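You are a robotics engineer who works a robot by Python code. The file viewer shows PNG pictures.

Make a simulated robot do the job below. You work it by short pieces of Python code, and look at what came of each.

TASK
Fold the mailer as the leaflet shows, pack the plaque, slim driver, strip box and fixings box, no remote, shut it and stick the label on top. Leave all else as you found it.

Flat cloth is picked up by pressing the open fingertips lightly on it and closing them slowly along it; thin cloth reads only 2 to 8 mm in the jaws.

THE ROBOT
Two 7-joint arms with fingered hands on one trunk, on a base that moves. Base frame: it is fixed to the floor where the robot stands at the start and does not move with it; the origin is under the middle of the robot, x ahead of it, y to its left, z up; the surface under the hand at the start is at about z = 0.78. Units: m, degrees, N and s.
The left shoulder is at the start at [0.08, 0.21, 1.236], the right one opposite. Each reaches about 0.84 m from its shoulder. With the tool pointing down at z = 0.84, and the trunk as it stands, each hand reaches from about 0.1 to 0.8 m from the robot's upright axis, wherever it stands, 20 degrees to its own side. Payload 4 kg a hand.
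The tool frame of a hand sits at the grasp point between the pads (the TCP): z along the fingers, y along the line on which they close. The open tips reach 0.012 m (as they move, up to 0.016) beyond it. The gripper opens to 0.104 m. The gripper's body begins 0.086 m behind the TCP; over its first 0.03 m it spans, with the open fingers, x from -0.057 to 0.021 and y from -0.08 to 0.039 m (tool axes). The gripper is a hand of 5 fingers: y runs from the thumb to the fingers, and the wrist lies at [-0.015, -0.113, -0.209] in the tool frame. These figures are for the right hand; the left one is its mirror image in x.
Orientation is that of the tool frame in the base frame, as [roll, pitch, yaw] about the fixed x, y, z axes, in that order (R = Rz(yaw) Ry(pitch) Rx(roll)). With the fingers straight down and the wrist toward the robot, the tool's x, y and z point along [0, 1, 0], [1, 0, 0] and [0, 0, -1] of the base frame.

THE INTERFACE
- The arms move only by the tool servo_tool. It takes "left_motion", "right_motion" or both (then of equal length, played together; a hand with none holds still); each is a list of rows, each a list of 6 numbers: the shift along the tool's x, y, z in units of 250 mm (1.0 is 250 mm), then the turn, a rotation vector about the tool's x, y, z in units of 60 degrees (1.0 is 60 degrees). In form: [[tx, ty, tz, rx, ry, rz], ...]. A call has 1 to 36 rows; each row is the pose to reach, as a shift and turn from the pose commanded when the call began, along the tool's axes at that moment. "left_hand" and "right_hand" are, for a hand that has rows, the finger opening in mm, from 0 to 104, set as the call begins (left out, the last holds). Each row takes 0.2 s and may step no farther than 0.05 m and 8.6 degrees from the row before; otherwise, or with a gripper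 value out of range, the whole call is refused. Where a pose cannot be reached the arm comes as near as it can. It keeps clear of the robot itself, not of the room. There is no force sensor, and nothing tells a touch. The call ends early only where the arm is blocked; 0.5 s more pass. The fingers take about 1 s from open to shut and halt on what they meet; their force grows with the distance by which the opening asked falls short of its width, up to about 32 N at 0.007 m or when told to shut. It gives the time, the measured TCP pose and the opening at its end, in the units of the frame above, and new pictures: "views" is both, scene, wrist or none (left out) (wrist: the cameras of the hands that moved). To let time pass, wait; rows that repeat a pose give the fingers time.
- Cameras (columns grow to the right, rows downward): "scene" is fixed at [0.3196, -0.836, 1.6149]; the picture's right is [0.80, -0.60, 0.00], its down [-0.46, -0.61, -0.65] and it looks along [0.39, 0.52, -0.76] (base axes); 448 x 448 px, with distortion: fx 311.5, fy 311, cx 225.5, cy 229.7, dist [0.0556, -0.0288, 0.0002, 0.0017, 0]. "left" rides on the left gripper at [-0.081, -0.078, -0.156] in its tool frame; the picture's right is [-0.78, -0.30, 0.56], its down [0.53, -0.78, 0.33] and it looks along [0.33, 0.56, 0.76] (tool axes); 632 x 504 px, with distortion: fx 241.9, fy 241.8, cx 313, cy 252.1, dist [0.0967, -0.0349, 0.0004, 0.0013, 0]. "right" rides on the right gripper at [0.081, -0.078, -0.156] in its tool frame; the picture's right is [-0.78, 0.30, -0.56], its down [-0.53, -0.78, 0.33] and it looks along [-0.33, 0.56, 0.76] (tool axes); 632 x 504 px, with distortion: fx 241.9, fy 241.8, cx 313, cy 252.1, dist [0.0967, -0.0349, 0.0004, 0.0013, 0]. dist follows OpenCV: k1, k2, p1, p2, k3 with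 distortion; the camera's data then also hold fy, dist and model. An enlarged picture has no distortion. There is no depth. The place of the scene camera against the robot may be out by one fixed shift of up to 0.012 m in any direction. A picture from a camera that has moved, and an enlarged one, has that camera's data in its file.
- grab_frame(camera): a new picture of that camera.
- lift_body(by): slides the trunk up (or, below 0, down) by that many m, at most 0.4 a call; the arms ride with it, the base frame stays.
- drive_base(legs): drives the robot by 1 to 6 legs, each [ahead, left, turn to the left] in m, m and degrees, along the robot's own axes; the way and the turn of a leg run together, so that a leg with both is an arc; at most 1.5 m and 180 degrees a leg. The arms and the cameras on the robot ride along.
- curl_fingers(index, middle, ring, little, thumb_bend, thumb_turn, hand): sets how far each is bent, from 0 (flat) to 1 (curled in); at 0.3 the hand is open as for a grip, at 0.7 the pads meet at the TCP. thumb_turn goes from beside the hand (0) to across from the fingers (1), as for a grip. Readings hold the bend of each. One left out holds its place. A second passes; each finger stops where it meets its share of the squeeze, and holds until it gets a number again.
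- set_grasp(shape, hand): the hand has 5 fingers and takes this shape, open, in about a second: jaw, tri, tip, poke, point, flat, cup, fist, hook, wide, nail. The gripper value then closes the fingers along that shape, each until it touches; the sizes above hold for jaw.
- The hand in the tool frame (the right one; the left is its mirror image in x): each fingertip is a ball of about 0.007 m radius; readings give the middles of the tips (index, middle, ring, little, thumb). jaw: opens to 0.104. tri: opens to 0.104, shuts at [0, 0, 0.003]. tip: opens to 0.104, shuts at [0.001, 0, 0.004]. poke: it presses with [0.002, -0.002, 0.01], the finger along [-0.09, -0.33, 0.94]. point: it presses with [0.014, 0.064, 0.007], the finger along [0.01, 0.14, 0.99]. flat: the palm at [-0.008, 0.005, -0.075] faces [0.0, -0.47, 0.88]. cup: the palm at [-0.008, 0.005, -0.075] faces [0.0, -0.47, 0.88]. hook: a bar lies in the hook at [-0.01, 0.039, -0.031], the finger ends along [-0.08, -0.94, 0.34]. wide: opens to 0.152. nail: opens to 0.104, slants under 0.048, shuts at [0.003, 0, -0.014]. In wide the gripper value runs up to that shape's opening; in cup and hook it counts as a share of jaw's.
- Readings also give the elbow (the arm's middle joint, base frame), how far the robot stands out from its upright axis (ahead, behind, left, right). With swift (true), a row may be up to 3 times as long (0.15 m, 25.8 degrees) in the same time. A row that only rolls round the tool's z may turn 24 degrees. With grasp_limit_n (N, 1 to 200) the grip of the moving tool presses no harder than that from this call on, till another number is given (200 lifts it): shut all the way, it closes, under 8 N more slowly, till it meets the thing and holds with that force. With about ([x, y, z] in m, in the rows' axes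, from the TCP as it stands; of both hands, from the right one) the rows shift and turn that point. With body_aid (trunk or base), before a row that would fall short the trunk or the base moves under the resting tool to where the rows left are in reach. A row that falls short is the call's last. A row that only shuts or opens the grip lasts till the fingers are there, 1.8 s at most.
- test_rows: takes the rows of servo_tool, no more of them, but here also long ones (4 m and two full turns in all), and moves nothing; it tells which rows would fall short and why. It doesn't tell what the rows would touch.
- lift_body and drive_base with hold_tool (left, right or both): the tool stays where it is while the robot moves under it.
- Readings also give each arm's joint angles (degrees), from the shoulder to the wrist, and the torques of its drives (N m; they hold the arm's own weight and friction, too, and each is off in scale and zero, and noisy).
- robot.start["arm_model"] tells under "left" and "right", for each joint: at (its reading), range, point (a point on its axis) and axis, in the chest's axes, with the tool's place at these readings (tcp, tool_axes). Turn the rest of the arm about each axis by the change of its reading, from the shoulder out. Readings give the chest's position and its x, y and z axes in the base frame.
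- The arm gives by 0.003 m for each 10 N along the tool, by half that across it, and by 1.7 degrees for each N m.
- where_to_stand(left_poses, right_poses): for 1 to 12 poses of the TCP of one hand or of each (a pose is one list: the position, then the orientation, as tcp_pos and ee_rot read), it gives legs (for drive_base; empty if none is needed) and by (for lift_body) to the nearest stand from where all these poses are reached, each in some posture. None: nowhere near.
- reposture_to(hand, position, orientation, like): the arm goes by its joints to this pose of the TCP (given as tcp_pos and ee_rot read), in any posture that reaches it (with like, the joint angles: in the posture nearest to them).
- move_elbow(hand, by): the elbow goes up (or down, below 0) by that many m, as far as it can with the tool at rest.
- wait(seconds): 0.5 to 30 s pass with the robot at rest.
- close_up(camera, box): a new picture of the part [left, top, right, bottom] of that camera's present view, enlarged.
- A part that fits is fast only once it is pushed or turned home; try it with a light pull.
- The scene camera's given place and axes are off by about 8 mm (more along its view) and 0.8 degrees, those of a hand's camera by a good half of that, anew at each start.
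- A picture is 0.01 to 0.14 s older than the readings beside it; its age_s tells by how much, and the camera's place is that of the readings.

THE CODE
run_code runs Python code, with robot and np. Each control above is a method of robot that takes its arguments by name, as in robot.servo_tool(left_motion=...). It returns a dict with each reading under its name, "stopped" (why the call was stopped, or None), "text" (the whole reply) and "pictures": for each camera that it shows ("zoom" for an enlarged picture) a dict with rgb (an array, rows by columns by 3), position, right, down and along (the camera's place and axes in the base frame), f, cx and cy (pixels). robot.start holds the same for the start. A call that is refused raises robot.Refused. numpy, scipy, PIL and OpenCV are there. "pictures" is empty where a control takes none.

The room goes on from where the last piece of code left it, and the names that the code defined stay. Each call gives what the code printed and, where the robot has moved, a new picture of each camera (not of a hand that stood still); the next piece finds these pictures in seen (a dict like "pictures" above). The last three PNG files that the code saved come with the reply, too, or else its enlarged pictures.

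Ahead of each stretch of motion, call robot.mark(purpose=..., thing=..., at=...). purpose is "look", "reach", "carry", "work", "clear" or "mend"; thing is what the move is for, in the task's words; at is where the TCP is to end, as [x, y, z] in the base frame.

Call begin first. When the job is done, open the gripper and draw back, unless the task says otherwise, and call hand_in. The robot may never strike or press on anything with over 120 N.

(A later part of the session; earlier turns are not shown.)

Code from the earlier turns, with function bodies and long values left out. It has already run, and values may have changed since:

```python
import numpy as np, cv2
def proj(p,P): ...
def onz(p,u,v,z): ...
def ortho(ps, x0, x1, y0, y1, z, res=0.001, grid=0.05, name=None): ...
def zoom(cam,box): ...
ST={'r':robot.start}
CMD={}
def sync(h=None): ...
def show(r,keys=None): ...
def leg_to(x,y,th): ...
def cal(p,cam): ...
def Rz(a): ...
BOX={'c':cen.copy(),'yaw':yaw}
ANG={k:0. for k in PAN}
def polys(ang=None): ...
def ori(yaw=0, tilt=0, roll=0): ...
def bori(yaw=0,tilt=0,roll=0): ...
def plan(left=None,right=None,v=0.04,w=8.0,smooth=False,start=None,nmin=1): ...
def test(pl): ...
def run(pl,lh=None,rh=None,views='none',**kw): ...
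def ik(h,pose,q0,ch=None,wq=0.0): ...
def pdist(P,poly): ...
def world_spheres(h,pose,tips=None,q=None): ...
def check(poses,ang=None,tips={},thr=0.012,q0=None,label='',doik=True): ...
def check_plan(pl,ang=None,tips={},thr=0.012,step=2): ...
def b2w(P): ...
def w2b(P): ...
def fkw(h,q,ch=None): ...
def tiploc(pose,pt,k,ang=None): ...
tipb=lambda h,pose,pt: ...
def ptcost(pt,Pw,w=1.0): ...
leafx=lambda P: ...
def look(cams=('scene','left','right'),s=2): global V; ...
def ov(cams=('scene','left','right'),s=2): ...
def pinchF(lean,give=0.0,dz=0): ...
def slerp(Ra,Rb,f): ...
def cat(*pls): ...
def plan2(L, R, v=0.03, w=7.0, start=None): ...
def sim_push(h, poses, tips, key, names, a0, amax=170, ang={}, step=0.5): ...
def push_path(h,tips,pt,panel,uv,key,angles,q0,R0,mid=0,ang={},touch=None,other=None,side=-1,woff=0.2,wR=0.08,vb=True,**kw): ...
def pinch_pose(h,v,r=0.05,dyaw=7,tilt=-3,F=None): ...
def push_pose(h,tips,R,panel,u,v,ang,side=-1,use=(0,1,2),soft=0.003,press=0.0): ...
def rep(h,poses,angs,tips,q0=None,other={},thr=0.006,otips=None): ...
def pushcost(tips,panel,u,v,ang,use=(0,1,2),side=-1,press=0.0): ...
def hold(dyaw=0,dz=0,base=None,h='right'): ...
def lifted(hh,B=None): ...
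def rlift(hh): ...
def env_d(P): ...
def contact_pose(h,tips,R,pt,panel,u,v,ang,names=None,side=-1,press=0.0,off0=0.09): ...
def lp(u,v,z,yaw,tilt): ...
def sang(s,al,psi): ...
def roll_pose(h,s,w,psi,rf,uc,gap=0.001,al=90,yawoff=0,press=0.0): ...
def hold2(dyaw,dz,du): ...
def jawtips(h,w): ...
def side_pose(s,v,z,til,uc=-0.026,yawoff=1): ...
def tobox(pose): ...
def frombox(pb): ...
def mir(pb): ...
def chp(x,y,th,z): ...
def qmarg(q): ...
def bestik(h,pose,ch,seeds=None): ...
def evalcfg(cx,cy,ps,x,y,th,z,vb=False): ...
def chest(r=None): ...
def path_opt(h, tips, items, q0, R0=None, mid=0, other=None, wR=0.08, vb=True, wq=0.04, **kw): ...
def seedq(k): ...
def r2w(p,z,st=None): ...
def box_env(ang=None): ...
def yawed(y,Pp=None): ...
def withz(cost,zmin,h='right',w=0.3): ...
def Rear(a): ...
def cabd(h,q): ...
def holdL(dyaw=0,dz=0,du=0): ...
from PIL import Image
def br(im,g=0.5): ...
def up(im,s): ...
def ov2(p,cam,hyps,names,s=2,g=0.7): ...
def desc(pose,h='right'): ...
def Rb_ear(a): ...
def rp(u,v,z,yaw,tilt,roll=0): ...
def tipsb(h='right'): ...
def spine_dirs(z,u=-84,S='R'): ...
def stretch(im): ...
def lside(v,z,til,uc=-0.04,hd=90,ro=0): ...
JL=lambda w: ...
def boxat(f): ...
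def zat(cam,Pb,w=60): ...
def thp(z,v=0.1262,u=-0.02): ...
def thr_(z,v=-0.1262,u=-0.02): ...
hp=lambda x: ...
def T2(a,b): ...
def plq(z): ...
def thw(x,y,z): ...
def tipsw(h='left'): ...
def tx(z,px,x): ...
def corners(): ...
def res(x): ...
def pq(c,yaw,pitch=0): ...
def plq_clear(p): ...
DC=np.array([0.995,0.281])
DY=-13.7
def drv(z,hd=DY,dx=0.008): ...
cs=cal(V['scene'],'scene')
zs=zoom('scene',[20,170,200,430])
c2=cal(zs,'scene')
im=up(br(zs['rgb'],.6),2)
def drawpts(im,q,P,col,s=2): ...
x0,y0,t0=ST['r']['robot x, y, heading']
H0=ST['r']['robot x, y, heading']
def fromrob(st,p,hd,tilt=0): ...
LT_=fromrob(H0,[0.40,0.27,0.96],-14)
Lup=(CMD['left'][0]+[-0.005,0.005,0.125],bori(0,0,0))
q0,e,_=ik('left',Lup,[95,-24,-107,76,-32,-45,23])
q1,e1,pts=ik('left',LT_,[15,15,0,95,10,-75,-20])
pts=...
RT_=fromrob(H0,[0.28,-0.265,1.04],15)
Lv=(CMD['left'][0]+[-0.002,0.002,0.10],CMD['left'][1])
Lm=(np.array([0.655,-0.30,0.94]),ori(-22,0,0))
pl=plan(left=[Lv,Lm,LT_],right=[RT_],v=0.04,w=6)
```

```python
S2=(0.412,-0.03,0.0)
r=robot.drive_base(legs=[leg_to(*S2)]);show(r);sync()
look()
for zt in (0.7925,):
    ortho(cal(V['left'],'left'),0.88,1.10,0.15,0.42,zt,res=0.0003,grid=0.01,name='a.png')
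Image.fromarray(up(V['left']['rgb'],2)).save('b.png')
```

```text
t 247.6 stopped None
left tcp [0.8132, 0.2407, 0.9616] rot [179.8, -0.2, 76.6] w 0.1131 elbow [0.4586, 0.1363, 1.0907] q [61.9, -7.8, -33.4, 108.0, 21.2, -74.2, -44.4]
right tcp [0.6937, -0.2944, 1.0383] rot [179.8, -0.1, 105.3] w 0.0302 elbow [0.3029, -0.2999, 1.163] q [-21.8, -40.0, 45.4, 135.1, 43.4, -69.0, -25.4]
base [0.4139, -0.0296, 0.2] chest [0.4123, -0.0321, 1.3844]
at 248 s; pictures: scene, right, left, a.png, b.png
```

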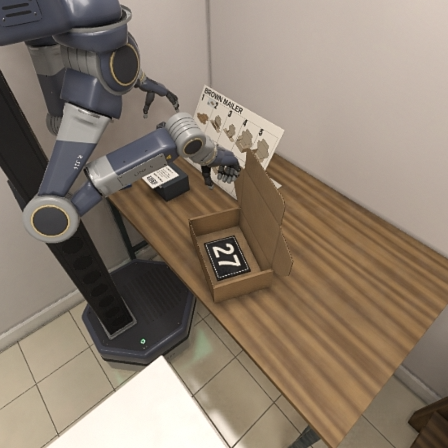

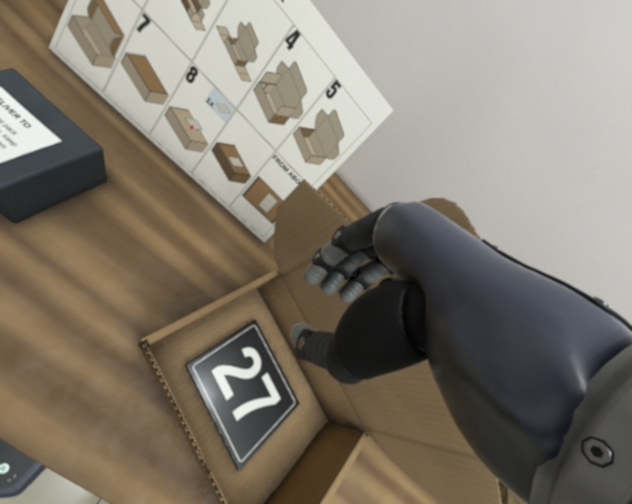

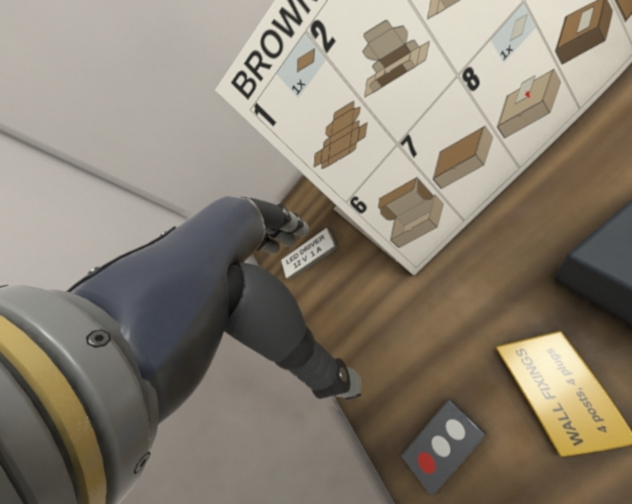

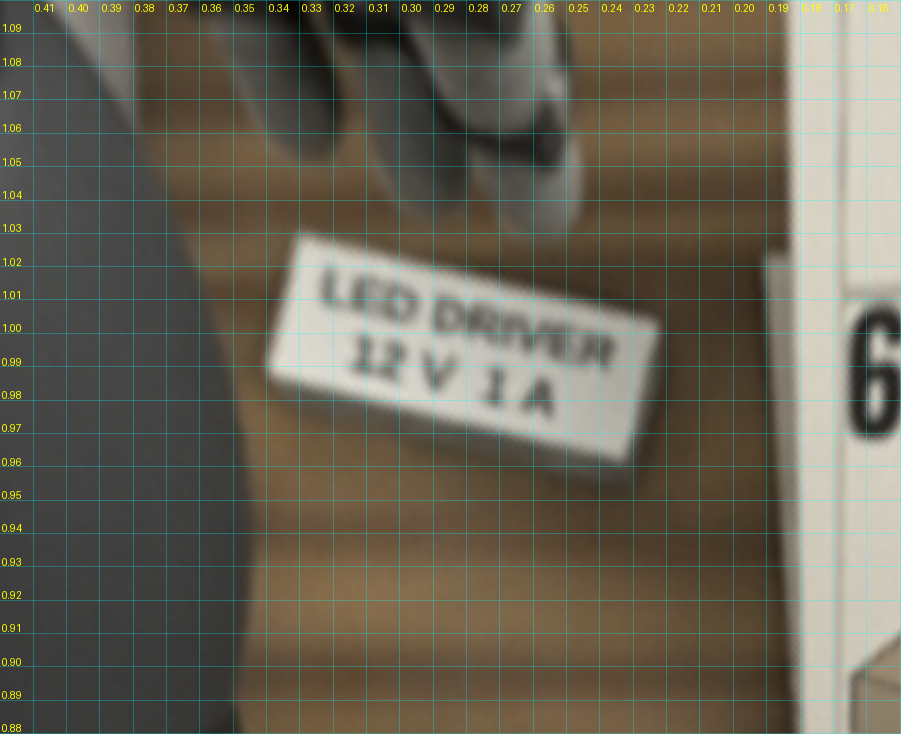

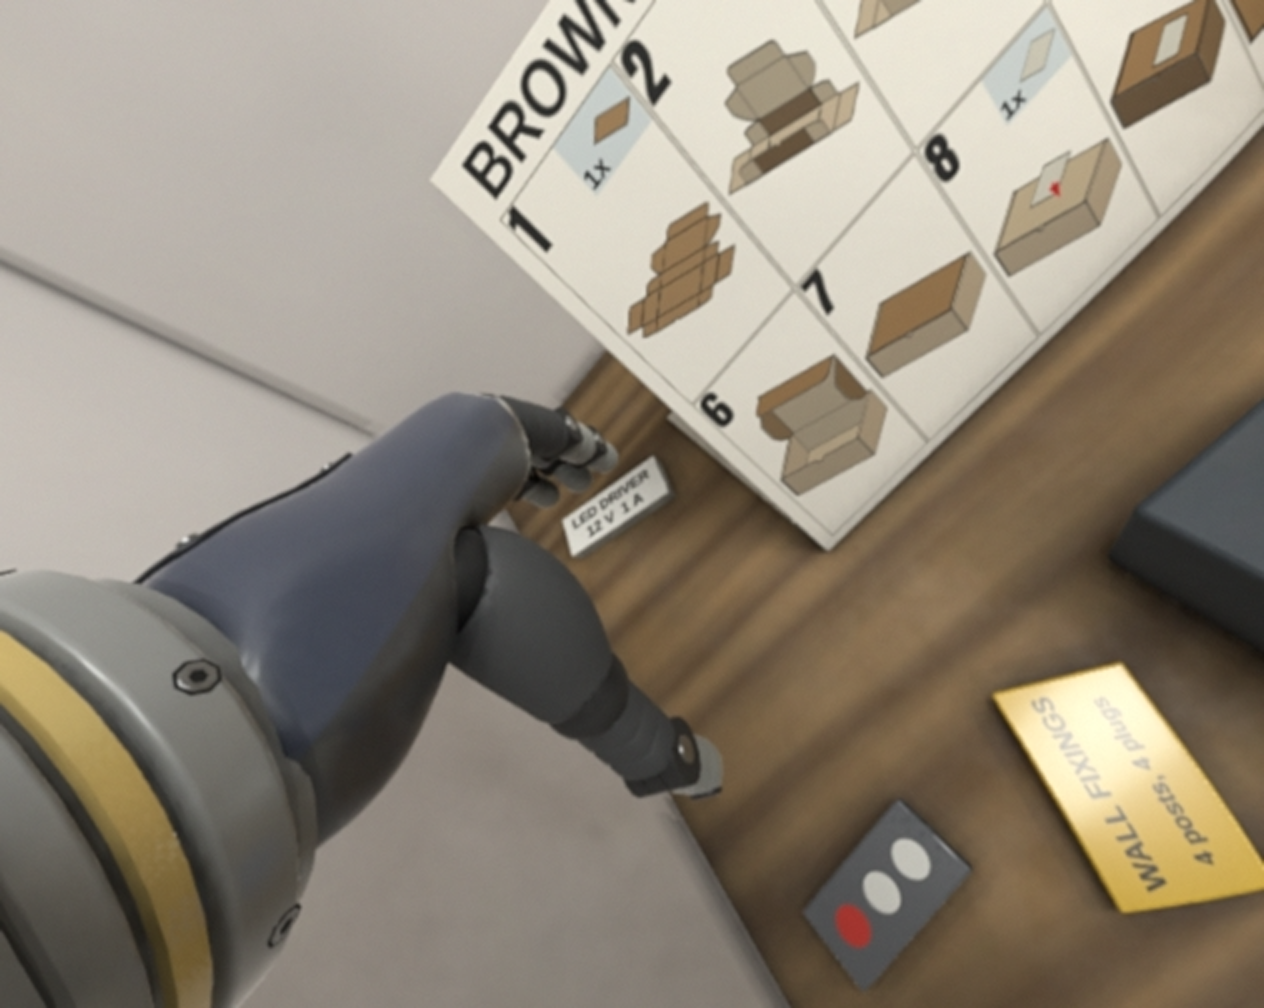

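```python
import inspect
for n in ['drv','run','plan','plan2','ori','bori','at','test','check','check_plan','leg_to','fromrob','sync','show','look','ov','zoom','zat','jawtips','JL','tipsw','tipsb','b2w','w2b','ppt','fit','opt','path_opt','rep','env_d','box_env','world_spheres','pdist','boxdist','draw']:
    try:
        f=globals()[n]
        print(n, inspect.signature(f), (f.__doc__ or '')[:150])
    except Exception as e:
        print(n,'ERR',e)
print(BOX); print(ANG)
print(CMD['left'])
print(drv(0.7915))
look()
ov(['scene','left'])
```

```text
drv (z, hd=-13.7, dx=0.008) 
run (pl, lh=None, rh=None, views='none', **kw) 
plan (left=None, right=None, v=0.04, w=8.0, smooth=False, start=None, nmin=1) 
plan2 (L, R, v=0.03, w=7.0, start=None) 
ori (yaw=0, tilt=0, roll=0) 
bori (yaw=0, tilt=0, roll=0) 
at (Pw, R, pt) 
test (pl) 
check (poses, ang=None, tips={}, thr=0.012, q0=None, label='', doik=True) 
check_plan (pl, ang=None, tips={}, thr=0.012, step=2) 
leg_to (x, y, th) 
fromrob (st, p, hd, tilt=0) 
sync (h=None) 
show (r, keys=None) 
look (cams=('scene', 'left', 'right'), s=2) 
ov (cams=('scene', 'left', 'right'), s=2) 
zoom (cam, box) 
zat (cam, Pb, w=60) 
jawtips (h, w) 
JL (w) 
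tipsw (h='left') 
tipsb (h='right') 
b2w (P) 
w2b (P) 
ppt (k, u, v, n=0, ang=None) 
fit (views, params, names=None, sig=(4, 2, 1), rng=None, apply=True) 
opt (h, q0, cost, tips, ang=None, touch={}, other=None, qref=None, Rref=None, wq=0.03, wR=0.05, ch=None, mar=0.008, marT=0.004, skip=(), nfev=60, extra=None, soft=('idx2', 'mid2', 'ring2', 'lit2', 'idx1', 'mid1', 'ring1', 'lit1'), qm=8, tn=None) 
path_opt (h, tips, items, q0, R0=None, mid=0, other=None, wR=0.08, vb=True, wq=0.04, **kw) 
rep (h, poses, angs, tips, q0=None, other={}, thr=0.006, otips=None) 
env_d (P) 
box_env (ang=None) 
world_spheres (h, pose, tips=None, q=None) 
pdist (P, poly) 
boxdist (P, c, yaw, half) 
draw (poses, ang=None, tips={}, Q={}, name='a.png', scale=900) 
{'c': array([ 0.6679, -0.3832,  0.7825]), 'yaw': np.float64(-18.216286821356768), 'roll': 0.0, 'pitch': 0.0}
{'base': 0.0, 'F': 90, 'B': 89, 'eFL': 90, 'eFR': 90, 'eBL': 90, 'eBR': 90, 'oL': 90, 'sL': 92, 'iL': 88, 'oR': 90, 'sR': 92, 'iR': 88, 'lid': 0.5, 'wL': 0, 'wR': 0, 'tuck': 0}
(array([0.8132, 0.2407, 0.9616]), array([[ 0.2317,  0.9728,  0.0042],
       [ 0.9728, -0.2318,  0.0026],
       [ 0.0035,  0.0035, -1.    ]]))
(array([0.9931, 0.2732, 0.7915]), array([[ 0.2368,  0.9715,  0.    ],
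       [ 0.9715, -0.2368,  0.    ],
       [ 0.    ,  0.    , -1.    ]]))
at 248 s; pictures: s.png, l.png
```

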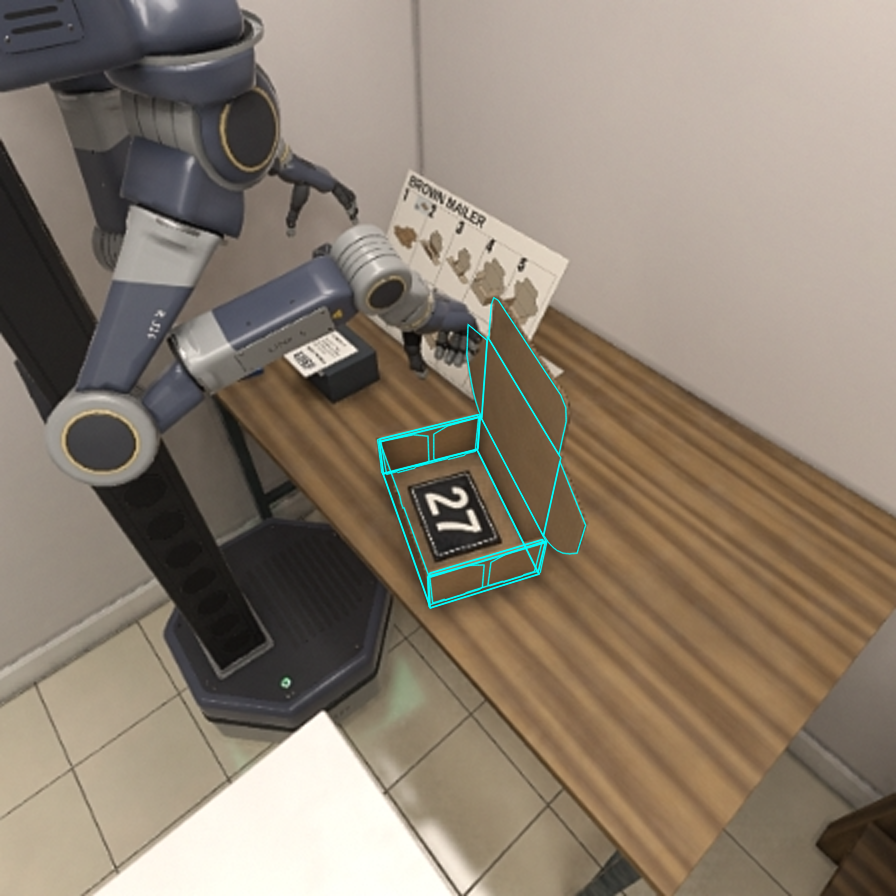

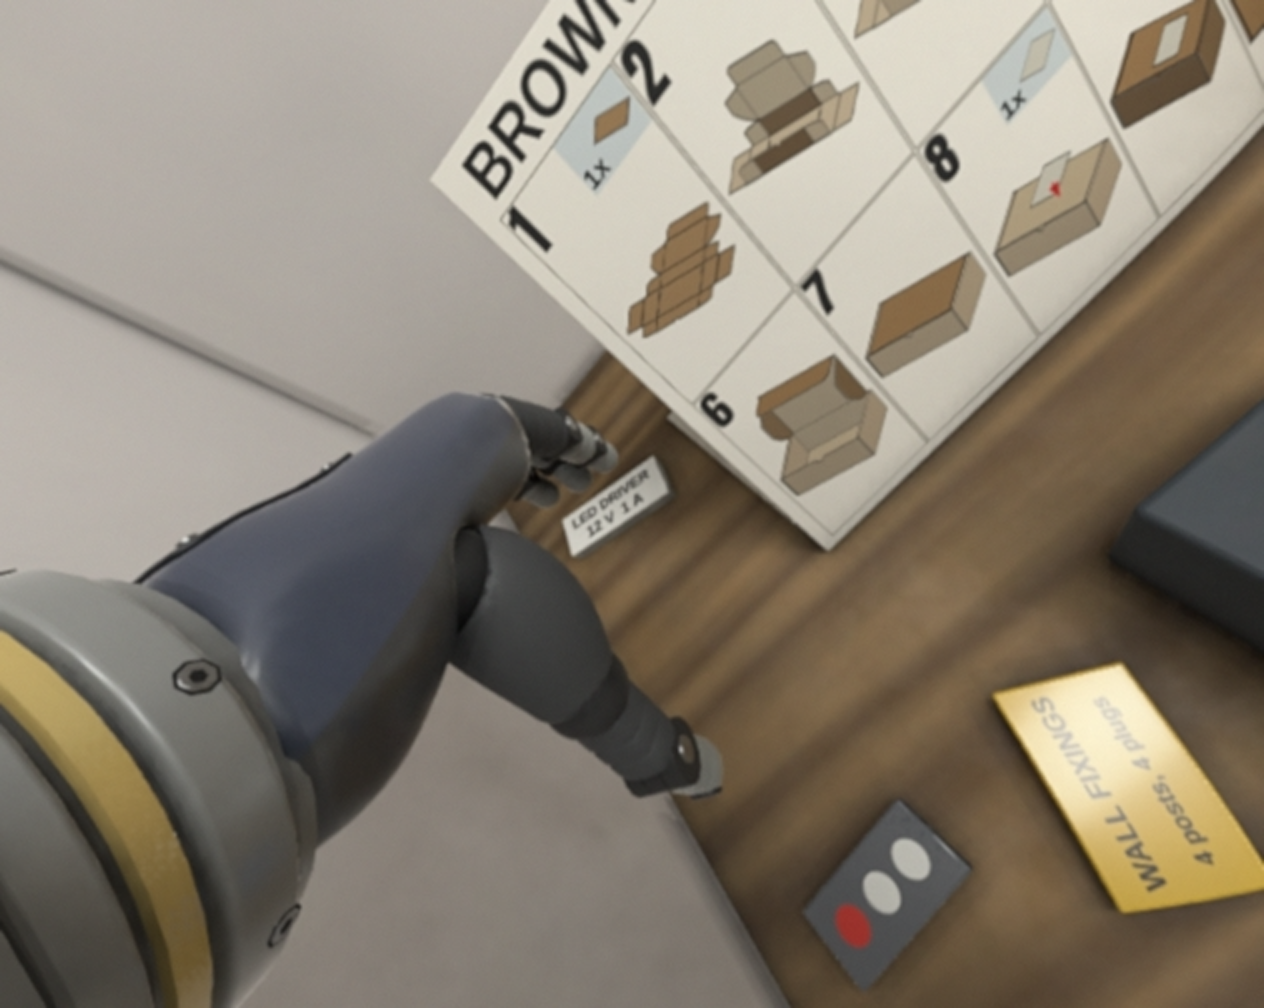

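```python
import dis
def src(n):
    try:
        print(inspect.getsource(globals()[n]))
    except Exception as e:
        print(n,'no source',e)
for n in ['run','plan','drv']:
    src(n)
print(ST['r'].keys())
r=ST['r']
print(r['text'][:2500])
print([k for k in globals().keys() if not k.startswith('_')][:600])
```

```text
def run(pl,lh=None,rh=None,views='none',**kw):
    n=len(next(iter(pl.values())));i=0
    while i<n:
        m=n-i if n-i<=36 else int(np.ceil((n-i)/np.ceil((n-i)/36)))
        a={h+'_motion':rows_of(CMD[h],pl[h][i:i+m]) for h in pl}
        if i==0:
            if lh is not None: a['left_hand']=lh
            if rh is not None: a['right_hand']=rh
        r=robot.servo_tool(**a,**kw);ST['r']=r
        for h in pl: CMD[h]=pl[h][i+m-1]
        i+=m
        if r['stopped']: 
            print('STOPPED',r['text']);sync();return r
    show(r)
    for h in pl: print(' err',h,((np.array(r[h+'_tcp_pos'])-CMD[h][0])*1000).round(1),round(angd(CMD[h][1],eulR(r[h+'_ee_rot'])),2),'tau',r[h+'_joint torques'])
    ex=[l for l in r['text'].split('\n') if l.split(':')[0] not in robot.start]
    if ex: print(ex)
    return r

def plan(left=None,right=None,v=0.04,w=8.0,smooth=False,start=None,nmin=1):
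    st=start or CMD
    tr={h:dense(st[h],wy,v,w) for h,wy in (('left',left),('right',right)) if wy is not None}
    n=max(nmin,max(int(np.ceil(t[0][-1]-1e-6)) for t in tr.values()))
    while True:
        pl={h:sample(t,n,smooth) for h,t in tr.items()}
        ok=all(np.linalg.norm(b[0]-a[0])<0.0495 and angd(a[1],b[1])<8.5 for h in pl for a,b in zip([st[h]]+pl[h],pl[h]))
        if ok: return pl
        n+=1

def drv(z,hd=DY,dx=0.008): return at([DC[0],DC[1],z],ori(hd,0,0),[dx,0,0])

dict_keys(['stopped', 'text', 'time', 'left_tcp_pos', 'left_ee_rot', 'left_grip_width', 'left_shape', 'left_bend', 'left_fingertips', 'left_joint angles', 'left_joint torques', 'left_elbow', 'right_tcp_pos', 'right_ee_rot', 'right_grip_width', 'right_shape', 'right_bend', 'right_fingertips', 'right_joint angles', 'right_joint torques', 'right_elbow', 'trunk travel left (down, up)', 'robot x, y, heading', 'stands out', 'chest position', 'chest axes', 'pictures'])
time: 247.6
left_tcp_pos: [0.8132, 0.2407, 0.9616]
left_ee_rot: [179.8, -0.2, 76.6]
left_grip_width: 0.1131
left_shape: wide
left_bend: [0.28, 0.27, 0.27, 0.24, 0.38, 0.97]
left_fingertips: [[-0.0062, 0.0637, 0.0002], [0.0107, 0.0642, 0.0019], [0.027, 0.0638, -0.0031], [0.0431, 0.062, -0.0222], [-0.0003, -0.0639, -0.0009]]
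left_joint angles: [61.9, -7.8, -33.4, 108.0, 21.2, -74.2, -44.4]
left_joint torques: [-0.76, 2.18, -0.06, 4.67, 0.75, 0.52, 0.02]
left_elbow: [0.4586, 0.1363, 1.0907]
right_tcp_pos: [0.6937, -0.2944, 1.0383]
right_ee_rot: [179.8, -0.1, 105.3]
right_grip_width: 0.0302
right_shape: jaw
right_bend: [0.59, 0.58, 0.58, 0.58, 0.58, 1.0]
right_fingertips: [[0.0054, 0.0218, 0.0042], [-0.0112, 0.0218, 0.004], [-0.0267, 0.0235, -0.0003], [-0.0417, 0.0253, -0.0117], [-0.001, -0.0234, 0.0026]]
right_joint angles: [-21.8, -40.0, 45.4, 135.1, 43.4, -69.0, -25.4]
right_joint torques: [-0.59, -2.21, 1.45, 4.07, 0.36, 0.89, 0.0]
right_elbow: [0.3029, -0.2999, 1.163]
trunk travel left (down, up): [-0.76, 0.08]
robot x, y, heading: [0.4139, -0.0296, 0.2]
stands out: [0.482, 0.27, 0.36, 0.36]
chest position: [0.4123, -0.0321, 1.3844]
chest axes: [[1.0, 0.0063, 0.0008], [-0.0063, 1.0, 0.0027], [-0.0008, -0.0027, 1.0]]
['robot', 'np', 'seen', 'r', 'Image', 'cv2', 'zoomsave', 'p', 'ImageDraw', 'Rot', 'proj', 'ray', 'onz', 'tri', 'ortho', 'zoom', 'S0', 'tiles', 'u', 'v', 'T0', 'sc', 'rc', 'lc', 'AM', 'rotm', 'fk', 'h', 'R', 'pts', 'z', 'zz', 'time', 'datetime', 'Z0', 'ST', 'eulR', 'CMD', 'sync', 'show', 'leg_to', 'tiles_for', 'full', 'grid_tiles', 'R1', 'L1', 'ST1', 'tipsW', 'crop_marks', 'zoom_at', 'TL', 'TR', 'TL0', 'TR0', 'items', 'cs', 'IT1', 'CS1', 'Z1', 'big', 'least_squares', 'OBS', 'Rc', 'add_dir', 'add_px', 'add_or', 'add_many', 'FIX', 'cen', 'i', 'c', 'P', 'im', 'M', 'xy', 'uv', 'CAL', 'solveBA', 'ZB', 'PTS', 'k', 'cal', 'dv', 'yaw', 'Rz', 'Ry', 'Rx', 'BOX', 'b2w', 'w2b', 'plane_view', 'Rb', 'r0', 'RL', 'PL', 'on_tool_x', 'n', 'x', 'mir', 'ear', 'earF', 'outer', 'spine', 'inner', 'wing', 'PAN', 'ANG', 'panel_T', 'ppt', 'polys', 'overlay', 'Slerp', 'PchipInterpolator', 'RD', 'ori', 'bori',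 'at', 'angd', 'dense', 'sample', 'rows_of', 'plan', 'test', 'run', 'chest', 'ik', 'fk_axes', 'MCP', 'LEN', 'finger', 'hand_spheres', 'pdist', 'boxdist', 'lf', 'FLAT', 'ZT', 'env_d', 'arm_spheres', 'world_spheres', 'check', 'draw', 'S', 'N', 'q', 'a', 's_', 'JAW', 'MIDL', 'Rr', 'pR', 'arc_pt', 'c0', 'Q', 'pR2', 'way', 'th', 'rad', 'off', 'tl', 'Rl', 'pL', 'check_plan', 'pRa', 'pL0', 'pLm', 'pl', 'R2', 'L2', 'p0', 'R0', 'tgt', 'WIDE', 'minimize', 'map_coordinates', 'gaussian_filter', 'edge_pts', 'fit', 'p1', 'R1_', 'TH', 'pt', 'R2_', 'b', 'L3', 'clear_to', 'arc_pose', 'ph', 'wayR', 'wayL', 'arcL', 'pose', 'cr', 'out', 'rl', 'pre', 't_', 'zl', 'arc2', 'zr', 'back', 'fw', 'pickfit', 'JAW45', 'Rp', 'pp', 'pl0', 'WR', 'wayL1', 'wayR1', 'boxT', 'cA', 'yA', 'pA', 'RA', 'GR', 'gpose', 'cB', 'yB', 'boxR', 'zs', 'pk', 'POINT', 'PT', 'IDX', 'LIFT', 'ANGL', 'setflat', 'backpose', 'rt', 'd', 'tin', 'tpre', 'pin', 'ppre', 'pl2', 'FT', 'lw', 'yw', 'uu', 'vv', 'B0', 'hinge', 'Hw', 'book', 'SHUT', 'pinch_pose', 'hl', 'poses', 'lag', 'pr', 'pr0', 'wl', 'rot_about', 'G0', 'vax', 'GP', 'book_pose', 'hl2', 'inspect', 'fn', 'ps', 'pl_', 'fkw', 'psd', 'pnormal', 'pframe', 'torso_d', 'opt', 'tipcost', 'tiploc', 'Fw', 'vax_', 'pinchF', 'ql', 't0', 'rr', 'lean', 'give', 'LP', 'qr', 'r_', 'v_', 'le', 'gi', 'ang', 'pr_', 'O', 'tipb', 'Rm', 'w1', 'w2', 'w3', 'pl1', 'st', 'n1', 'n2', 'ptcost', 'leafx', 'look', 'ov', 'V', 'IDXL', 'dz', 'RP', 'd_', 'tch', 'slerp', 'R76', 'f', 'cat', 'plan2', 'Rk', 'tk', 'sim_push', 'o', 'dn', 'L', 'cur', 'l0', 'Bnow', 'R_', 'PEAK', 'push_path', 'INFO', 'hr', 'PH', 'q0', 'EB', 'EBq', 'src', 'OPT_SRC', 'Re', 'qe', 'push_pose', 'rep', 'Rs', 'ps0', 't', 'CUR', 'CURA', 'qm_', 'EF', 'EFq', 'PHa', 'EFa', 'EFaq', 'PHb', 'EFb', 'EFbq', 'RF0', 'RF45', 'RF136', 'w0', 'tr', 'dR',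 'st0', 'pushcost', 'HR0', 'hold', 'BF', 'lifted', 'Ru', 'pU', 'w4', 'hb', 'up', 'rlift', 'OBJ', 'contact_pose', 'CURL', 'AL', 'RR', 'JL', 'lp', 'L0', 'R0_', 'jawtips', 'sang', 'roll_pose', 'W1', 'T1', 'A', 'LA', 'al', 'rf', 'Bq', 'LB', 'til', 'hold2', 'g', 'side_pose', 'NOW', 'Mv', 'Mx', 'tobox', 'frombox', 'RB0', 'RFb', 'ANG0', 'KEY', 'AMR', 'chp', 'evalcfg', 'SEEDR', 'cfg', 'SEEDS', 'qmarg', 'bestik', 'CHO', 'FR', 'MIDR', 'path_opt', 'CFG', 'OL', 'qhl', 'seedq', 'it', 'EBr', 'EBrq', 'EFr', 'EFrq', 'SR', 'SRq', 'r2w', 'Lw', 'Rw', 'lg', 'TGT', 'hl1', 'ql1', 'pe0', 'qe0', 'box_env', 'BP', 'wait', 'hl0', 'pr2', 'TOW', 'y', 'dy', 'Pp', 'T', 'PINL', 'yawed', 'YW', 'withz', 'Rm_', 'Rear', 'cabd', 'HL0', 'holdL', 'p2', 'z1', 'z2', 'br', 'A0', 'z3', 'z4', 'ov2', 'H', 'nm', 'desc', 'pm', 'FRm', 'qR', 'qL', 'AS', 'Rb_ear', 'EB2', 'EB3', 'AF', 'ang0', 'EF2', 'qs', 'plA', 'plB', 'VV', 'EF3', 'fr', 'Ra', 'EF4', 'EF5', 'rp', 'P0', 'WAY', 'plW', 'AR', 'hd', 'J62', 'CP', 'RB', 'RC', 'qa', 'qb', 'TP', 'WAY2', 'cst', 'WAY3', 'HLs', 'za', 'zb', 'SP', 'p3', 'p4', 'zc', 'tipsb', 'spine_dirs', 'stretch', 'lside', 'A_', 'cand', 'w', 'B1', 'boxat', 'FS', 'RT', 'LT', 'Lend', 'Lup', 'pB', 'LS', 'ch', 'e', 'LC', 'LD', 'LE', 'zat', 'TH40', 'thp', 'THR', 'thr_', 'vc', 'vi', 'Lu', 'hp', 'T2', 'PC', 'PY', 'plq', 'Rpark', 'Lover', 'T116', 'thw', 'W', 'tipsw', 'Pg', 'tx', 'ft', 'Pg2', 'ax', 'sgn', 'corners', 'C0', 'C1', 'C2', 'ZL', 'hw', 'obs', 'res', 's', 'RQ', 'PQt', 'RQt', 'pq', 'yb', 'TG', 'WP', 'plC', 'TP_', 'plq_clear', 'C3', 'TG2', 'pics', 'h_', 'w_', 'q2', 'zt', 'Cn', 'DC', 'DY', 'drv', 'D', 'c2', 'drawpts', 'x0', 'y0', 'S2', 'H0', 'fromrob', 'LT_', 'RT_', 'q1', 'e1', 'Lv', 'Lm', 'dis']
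at 248 s; pictures: none, as the robot has not moved
```

```python
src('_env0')
T66=jawtips('left',64)
pl=plan(left=[(drv(0.90)[0]+np.array([-0.055,0.004,0]),drv(0.9)[1]),drv(0.835)+(0.03,)],v=0.04,smooth=True)
print(len(pl['left']))
Q=check_plan(pl,tips={'left':T66},thr=0.03,step=1)
check({'left':drv(0.7915)},tips={'left':T66},thr=0.03,q0=Q)
test(pl)
```

```text
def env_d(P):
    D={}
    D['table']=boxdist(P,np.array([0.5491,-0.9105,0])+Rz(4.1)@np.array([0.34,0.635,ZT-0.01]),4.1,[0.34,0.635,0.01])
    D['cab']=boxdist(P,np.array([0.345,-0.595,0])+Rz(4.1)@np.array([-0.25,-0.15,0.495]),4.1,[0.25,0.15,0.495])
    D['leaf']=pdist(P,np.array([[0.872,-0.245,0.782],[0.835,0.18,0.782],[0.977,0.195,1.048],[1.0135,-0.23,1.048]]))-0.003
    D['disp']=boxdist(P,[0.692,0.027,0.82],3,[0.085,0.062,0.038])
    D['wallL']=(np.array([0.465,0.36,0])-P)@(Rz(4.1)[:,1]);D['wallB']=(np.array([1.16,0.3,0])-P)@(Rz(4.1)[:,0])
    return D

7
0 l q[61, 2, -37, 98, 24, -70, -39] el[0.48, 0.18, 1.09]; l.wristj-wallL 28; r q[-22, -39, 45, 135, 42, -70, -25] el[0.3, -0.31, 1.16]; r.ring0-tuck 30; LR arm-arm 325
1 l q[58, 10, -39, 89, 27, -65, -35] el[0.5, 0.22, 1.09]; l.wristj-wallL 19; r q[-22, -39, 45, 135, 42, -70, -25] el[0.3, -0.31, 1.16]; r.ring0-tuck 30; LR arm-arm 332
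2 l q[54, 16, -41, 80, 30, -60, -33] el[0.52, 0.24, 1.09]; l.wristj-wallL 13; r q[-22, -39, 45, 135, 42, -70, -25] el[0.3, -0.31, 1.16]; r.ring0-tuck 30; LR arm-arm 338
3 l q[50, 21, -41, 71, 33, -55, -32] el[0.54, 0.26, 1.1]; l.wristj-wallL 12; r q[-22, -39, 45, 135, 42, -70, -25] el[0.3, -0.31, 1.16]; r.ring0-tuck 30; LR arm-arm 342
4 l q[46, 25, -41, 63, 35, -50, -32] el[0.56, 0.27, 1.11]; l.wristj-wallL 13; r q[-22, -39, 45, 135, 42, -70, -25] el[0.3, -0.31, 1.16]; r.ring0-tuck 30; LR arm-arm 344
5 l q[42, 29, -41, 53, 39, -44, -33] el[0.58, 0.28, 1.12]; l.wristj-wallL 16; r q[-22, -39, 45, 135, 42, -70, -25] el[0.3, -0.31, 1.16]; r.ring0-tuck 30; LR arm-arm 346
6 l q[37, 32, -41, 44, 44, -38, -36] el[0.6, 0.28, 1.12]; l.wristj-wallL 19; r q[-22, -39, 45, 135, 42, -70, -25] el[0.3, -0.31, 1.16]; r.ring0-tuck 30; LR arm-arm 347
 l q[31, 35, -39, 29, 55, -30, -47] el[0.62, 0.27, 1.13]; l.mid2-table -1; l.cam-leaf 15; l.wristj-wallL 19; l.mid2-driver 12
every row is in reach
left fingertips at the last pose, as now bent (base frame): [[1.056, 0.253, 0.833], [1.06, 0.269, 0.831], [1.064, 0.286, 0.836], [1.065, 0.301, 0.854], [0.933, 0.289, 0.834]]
at 248 s; pictures: scene
```

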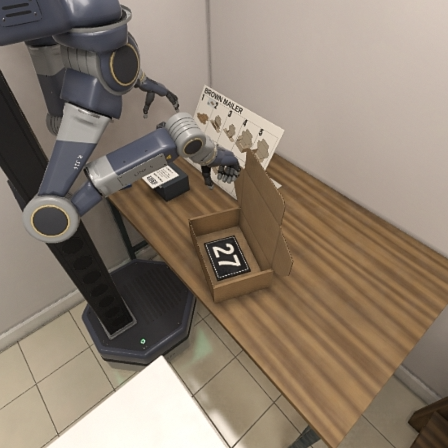

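```python
pl=plan(left=[(drv(0.895)[0]+np.array([-0.055,-0.008,0]),drv(0.9)[1]),drv(0.825)+(0.03,)],v=0.04,smooth=True)
Q=check_plan(pl,tips={'left':T66},thr=0.02,step=1)
test(cat(pl,{'left':[drv(0.7915)]}))
robot.mark(purpose='reach',thing='slim driver',at=[float(x) for x in drv(0.7915)[0]])
run(pl,lh=66)
print(tipsw('left'))
look()
def drawpts(cam,Ps,name,box=None,s=2):
    q=cal(V[cam],cam)
    if box is None:
        im=cv2.resize(V[cam]['rgb'],None,fx=s,fy=s,interpolation=cv2.INTER_CUBIC)
        for P,col in Ps:
            uv,_=proj(q,np.array(P));cv2.polylines(im,[((uv+.5)*s-.5).round().astype(np.int32)],True,col,1,cv2.LINE_AA)
    Image.fromarray(im).save(name)
def rect(c,yaw,a,b,z): return np.array([np.array([c[0],c[1],z])+Rz(yaw)@np.array([i*a,j*b,0]) for i,j in ((1,1),(1,-1),(-1,-1),(-1,1))])
drawpts('left',[(rect(DC,DY,0.02125,0.055,0.7925),(0,255,0))],'l.png')
```

```text
0 l q[60, 1, -38, 98, 23, -70, -38] el[0.47, 0.18, 1.09]; r q[-22, -39, 45, 135, 42, -70, -25] el[0.3, -0.31, 1.16]; LR arm-arm 324
1 l q[57, 9, -41, 89, 26, -64, -34] el[0.5, 0.21, 1.09]; r q[-22, -39, 45, 135, 42, -70, -25] el[0.3, -0.31, 1.16]; LR arm-arm 332
2 l q[53, 16, -42, 79, 29, -59, -31] el[0.52, 0.24, 1.09]; r q[-22, -39, 45, 135, 42, -70, -25] el[0.3, -0.31, 1.16]; LR arm-arm 337
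3 l q[49, 21, -42, 70, 32, -53, -30] el[0.54, 0.26, 1.1]; r q[-22, -39, 45, 135, 42, -70, -25] el[0.3, -0.31, 1.16]; LR arm-arm 341
4 l q[45, 25, -42, 61, 35, -48, -31] el[0.56, 0.27, 1.11]; r q[-22, -39, 45, 135, 42, -70, -25] el[0.3, -0.31, 1.16]; LR arm-arm 344
5 l q[41, 29, -42, 51, 40, -42, -33] el[0.58, 0.28, 1.12]; r q[-22, -39, 45, 135, 42, -70, -25] el[0.3, -0.31, 1.16]; LR arm-arm 346
6 l q[36, 33, -42, 41, 46, -36, -37] el[0.6, 0.28, 1.13]; l.wristj-wallL 19; r q[-22, -39, 45, 135, 42, -70, -25] el[0.3, -0.31, 1.16]; LR arm-arm 347
every row is in reach
left fingertips at the last pose, as now bent (base frame): [[1.056, 0.252, 0.789], [1.06, 0.269, 0.787], [1.064, 0.285, 0.792], [1.065, 0.301, 0.811], [0.933, 0.288, 0.79]]
t 250.1 stopped None
left tcp [0.9925, 0.2729, 0.8219] rot [179.9, 0.2, 76.7] w 0.0662 elbow [0.5986, 0.2746, 1.1196] q [35.7, 30.9, -38.3, 43.2, 42.9, -36.8, -37.1]
right tcp [0.6962, -0.2902, 1.0396] rot [179.9, 0.0, 105.3] w 0.0302 elbow [0.3029, -0.2999, 1.163] q [-21.8, -40.0, 45.4, 135.1, 43.5, -68.9, -25.4]
base [0.4141, -0.0293, 0.2] chest [0.4177, -0.0284, 1.3852]
 err left [-0.6 -0.3 -3.1] 0.46 tau [-0.07, 9.83, 1.3, 5.07, 0.42, 0.49, 0.06]
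["left joints allow a turn about the tool's z of: [40.0, -100.0]"]
[[1.03   0.2587 0.818 ]
 [1.0342 0.2744 0.8183]
 [1.0391 0.2905 0.8226]
 [1.0435 0.3037 0.8344]
 [0.9524 0.2829 0.8182]]
at 250 s; pictures: scene, right, left, l.png
```

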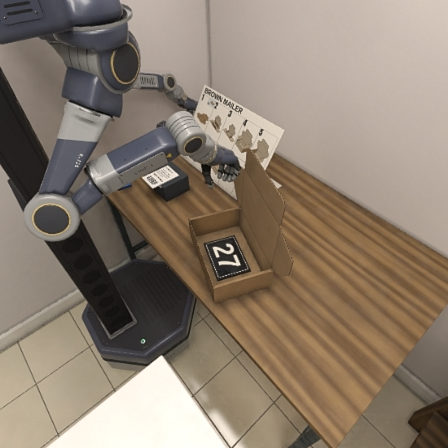

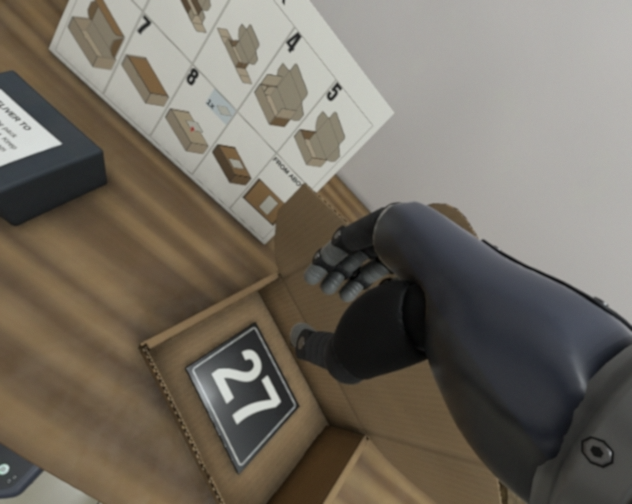

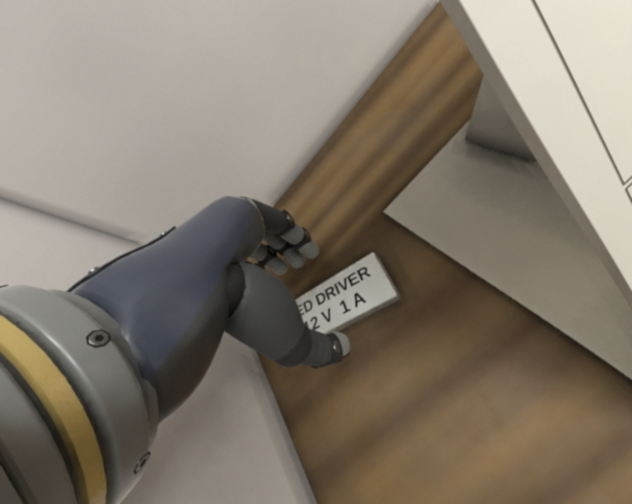

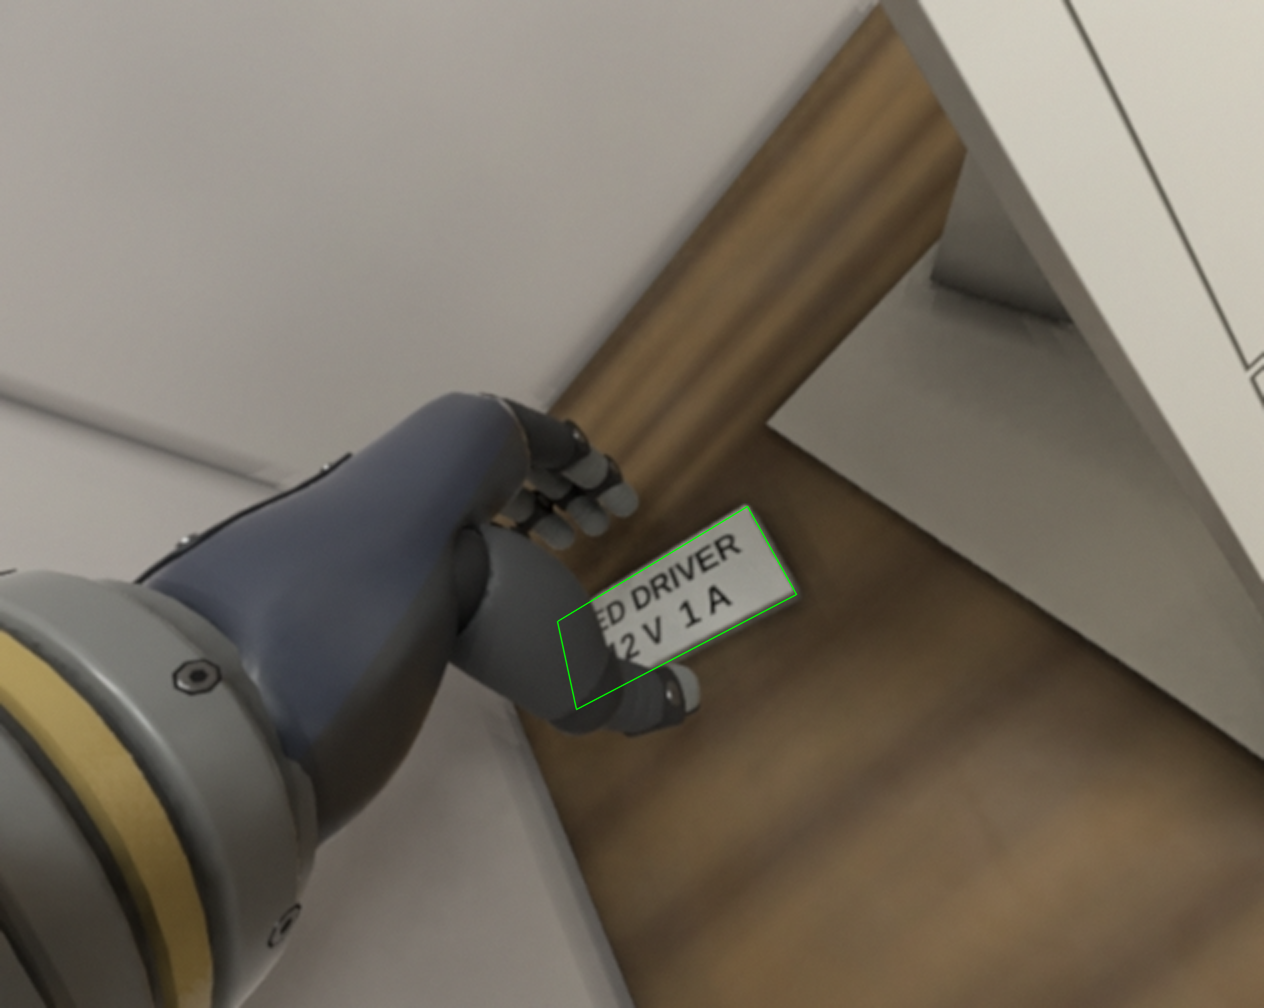

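```python
P=drv(0.7952)
run(plan(left=[P],v=0.016))
print(tipsw('left'))
```

```text
t 251.0 stopped None
left tcp [0.9942, 0.2729, 0.7929] rot [180.0, 0.3, 76.7] w 0.0662 elbow [0.6144, 0.2728, 1.1214] q [31.6, 33.2, -36.7, 32.7, 50.7, -30.9, -44.8]
right tcp [0.6962, -0.2902, 1.0396] rot [179.9, 0.0, 105.3] w 0.0302 elbow [0.3021, -0.3016, 1.1665] q [-21.7, -40.1, 45.4, 135.1, 43.5, -68.9, -25.4]
base [0.4141, -0.0293, 0.2] chest [0.4178, -0.0284, 1.3853]
 err left [ 1.1 -0.3 -2.3] 0.5 tau [-0.44, 10.45, 1.21, 4.8, 0.39, 0.48, 0.08]
["left joints allow a turn about the tool's z of: [20.0, 0.0]"]
[[1.0317 0.2587 0.7889]
 [1.0359 0.2744 0.7892]
 [1.0408 0.2905 0.7935]
 [1.0453 0.3037 0.8053]
 [0.9541 0.2829 0.7893]]
at 251 s; pictures: scene, left
```

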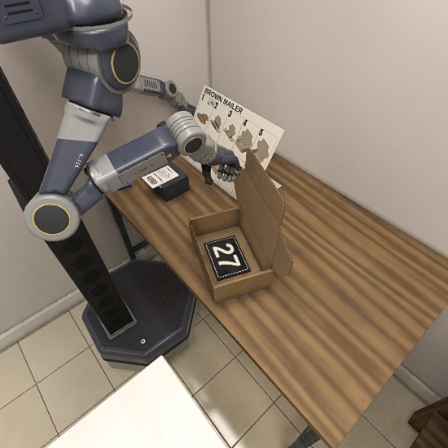

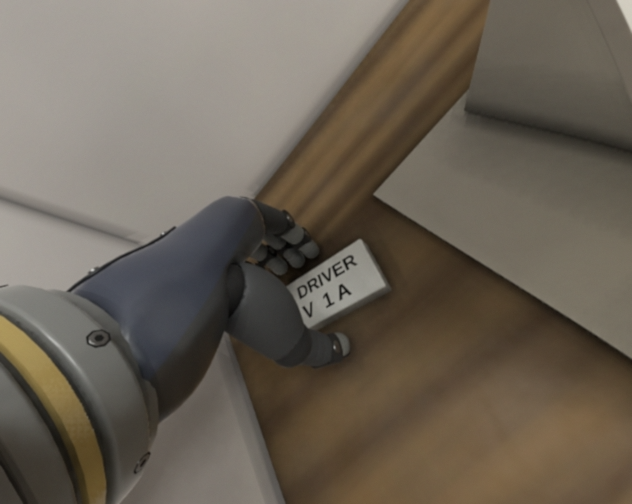

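```python
run({'left':[P]},lh=0,grasp_limit_n=15)
print(tipsw('left'), ST['r']['left_fingertips'])
```

```text
t 252.9 stopped None
left tcp [0.9943, 0.2728, 0.7931] rot [179.9, 0.2, 76.7] w 0.0357 elbow [0.6144, 0.2728, 1.1214] q [31.6, 33.2, -36.7, 32.8, 50.6, -30.8, -44.7]
right tcp [0.6961, -0.2902, 1.0396] rot [179.9, 0.0, 105.3] w 0.0302 elbow [0.3011, -0.3029, 1.1642] q [-21.7, -40.0, 45.4, 135.1, 43.5, -68.9, -25.4]
base [0.4141, -0.0293, 0.2] chest [0.4176, -0.0284, 1.3852]
 err left [ 1.2 -0.4 -2.1] 0.46 tau [-0.36, 10.42, 1.23, 4.35, 0.66, 0.43, -0.04]
["left joints allow a turn about the tool's z of: [20.0, 0.0]"]
[[1.0168 0.2617 0.7894]
 [1.0191 0.2779 0.7894]
 [1.0229 0.294  0.793 ]
 [1.0254 0.3098 0.8048]
 [0.9666 0.278  0.7907]] [[-0.0056, 0.0244, 0.0038], [0.0107, 0.023, 0.0037], [0.0272, 0.023, 0.0], [0.0431, 0.0218, -0.0118], [-0.0013, -0.0282, 0.0024]]
at 253 s; pictures: scene, left
```

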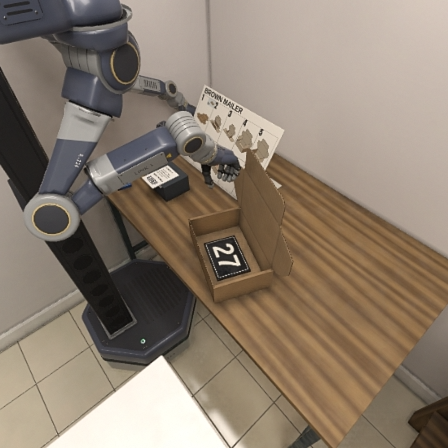

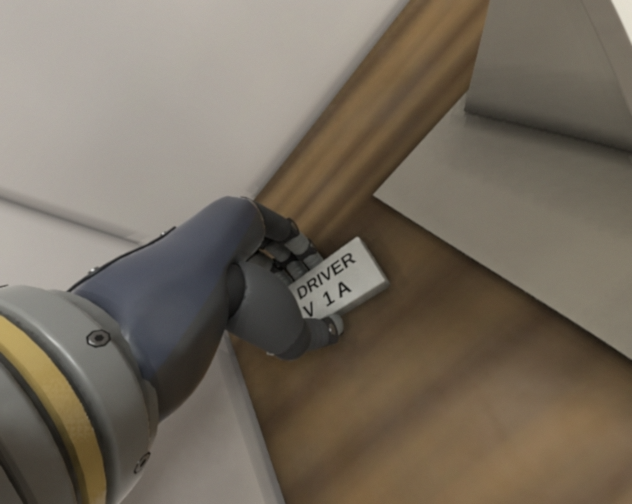

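```python
robot.mark(purpose='carry',thing='slim driver',at=[float(x) for x in b2w([0.04,0.0,0.025])])
run(plan(left=[drv(0.803)+(0.008,),drv(0.835)+(0.018,)]))
print(tipsw('left'), ST['r']['left_fingertips'])
look()
z=zoom('left',[250,200,410,370])
```

```text
t 254.0 stopped None
left tcp [0.9943, 0.2736, 0.8312] rot [180.0, 0.2, 76.7] w 0.0357 elbow [0.5989, 0.2813, 1.122] q [37.4, 31.2, -40.7, 45.2, 42.6, -38.1, -35.0]
right tcp [0.6957, -0.2902, 1.0394] rot [179.9, 0.0, 105.3] w 0.0302 elbow [0.2993, -0.3018, 1.1625] q [-21.6, -40.2, 45.2, 135.0, 43.5, -68.7, -25.5]
base [0.4141, -0.0293, 0.2] chest [0.4176, -0.0282, 1.3857]
 err left [ 1.2  0.4 -3.8] 0.45 tau [-0.76, 11.06, 2.03, 4.78, 0.67, 0.61, -0.05]
["left joints allow a turn about the tool's z of: [40.0, -100.0]"]
[[1.0168 0.2625 0.8274]
 [1.0191 0.2787 0.8275]
 [1.0229 0.2948 0.8311]
 [1.0253 0.31   0.8426]
 [0.9673 0.2796 0.8289]] [[-0.0056, 0.0244, 0.0038], [0.0107, 0.023, 0.0037], [0.0272, 0.023, 0.0], [0.0425, 0.0218, -0.0115], [-0.0004, -0.0276, 0.0023]]
at 254 s; pictures: scene, left, 811_zoom.png
```

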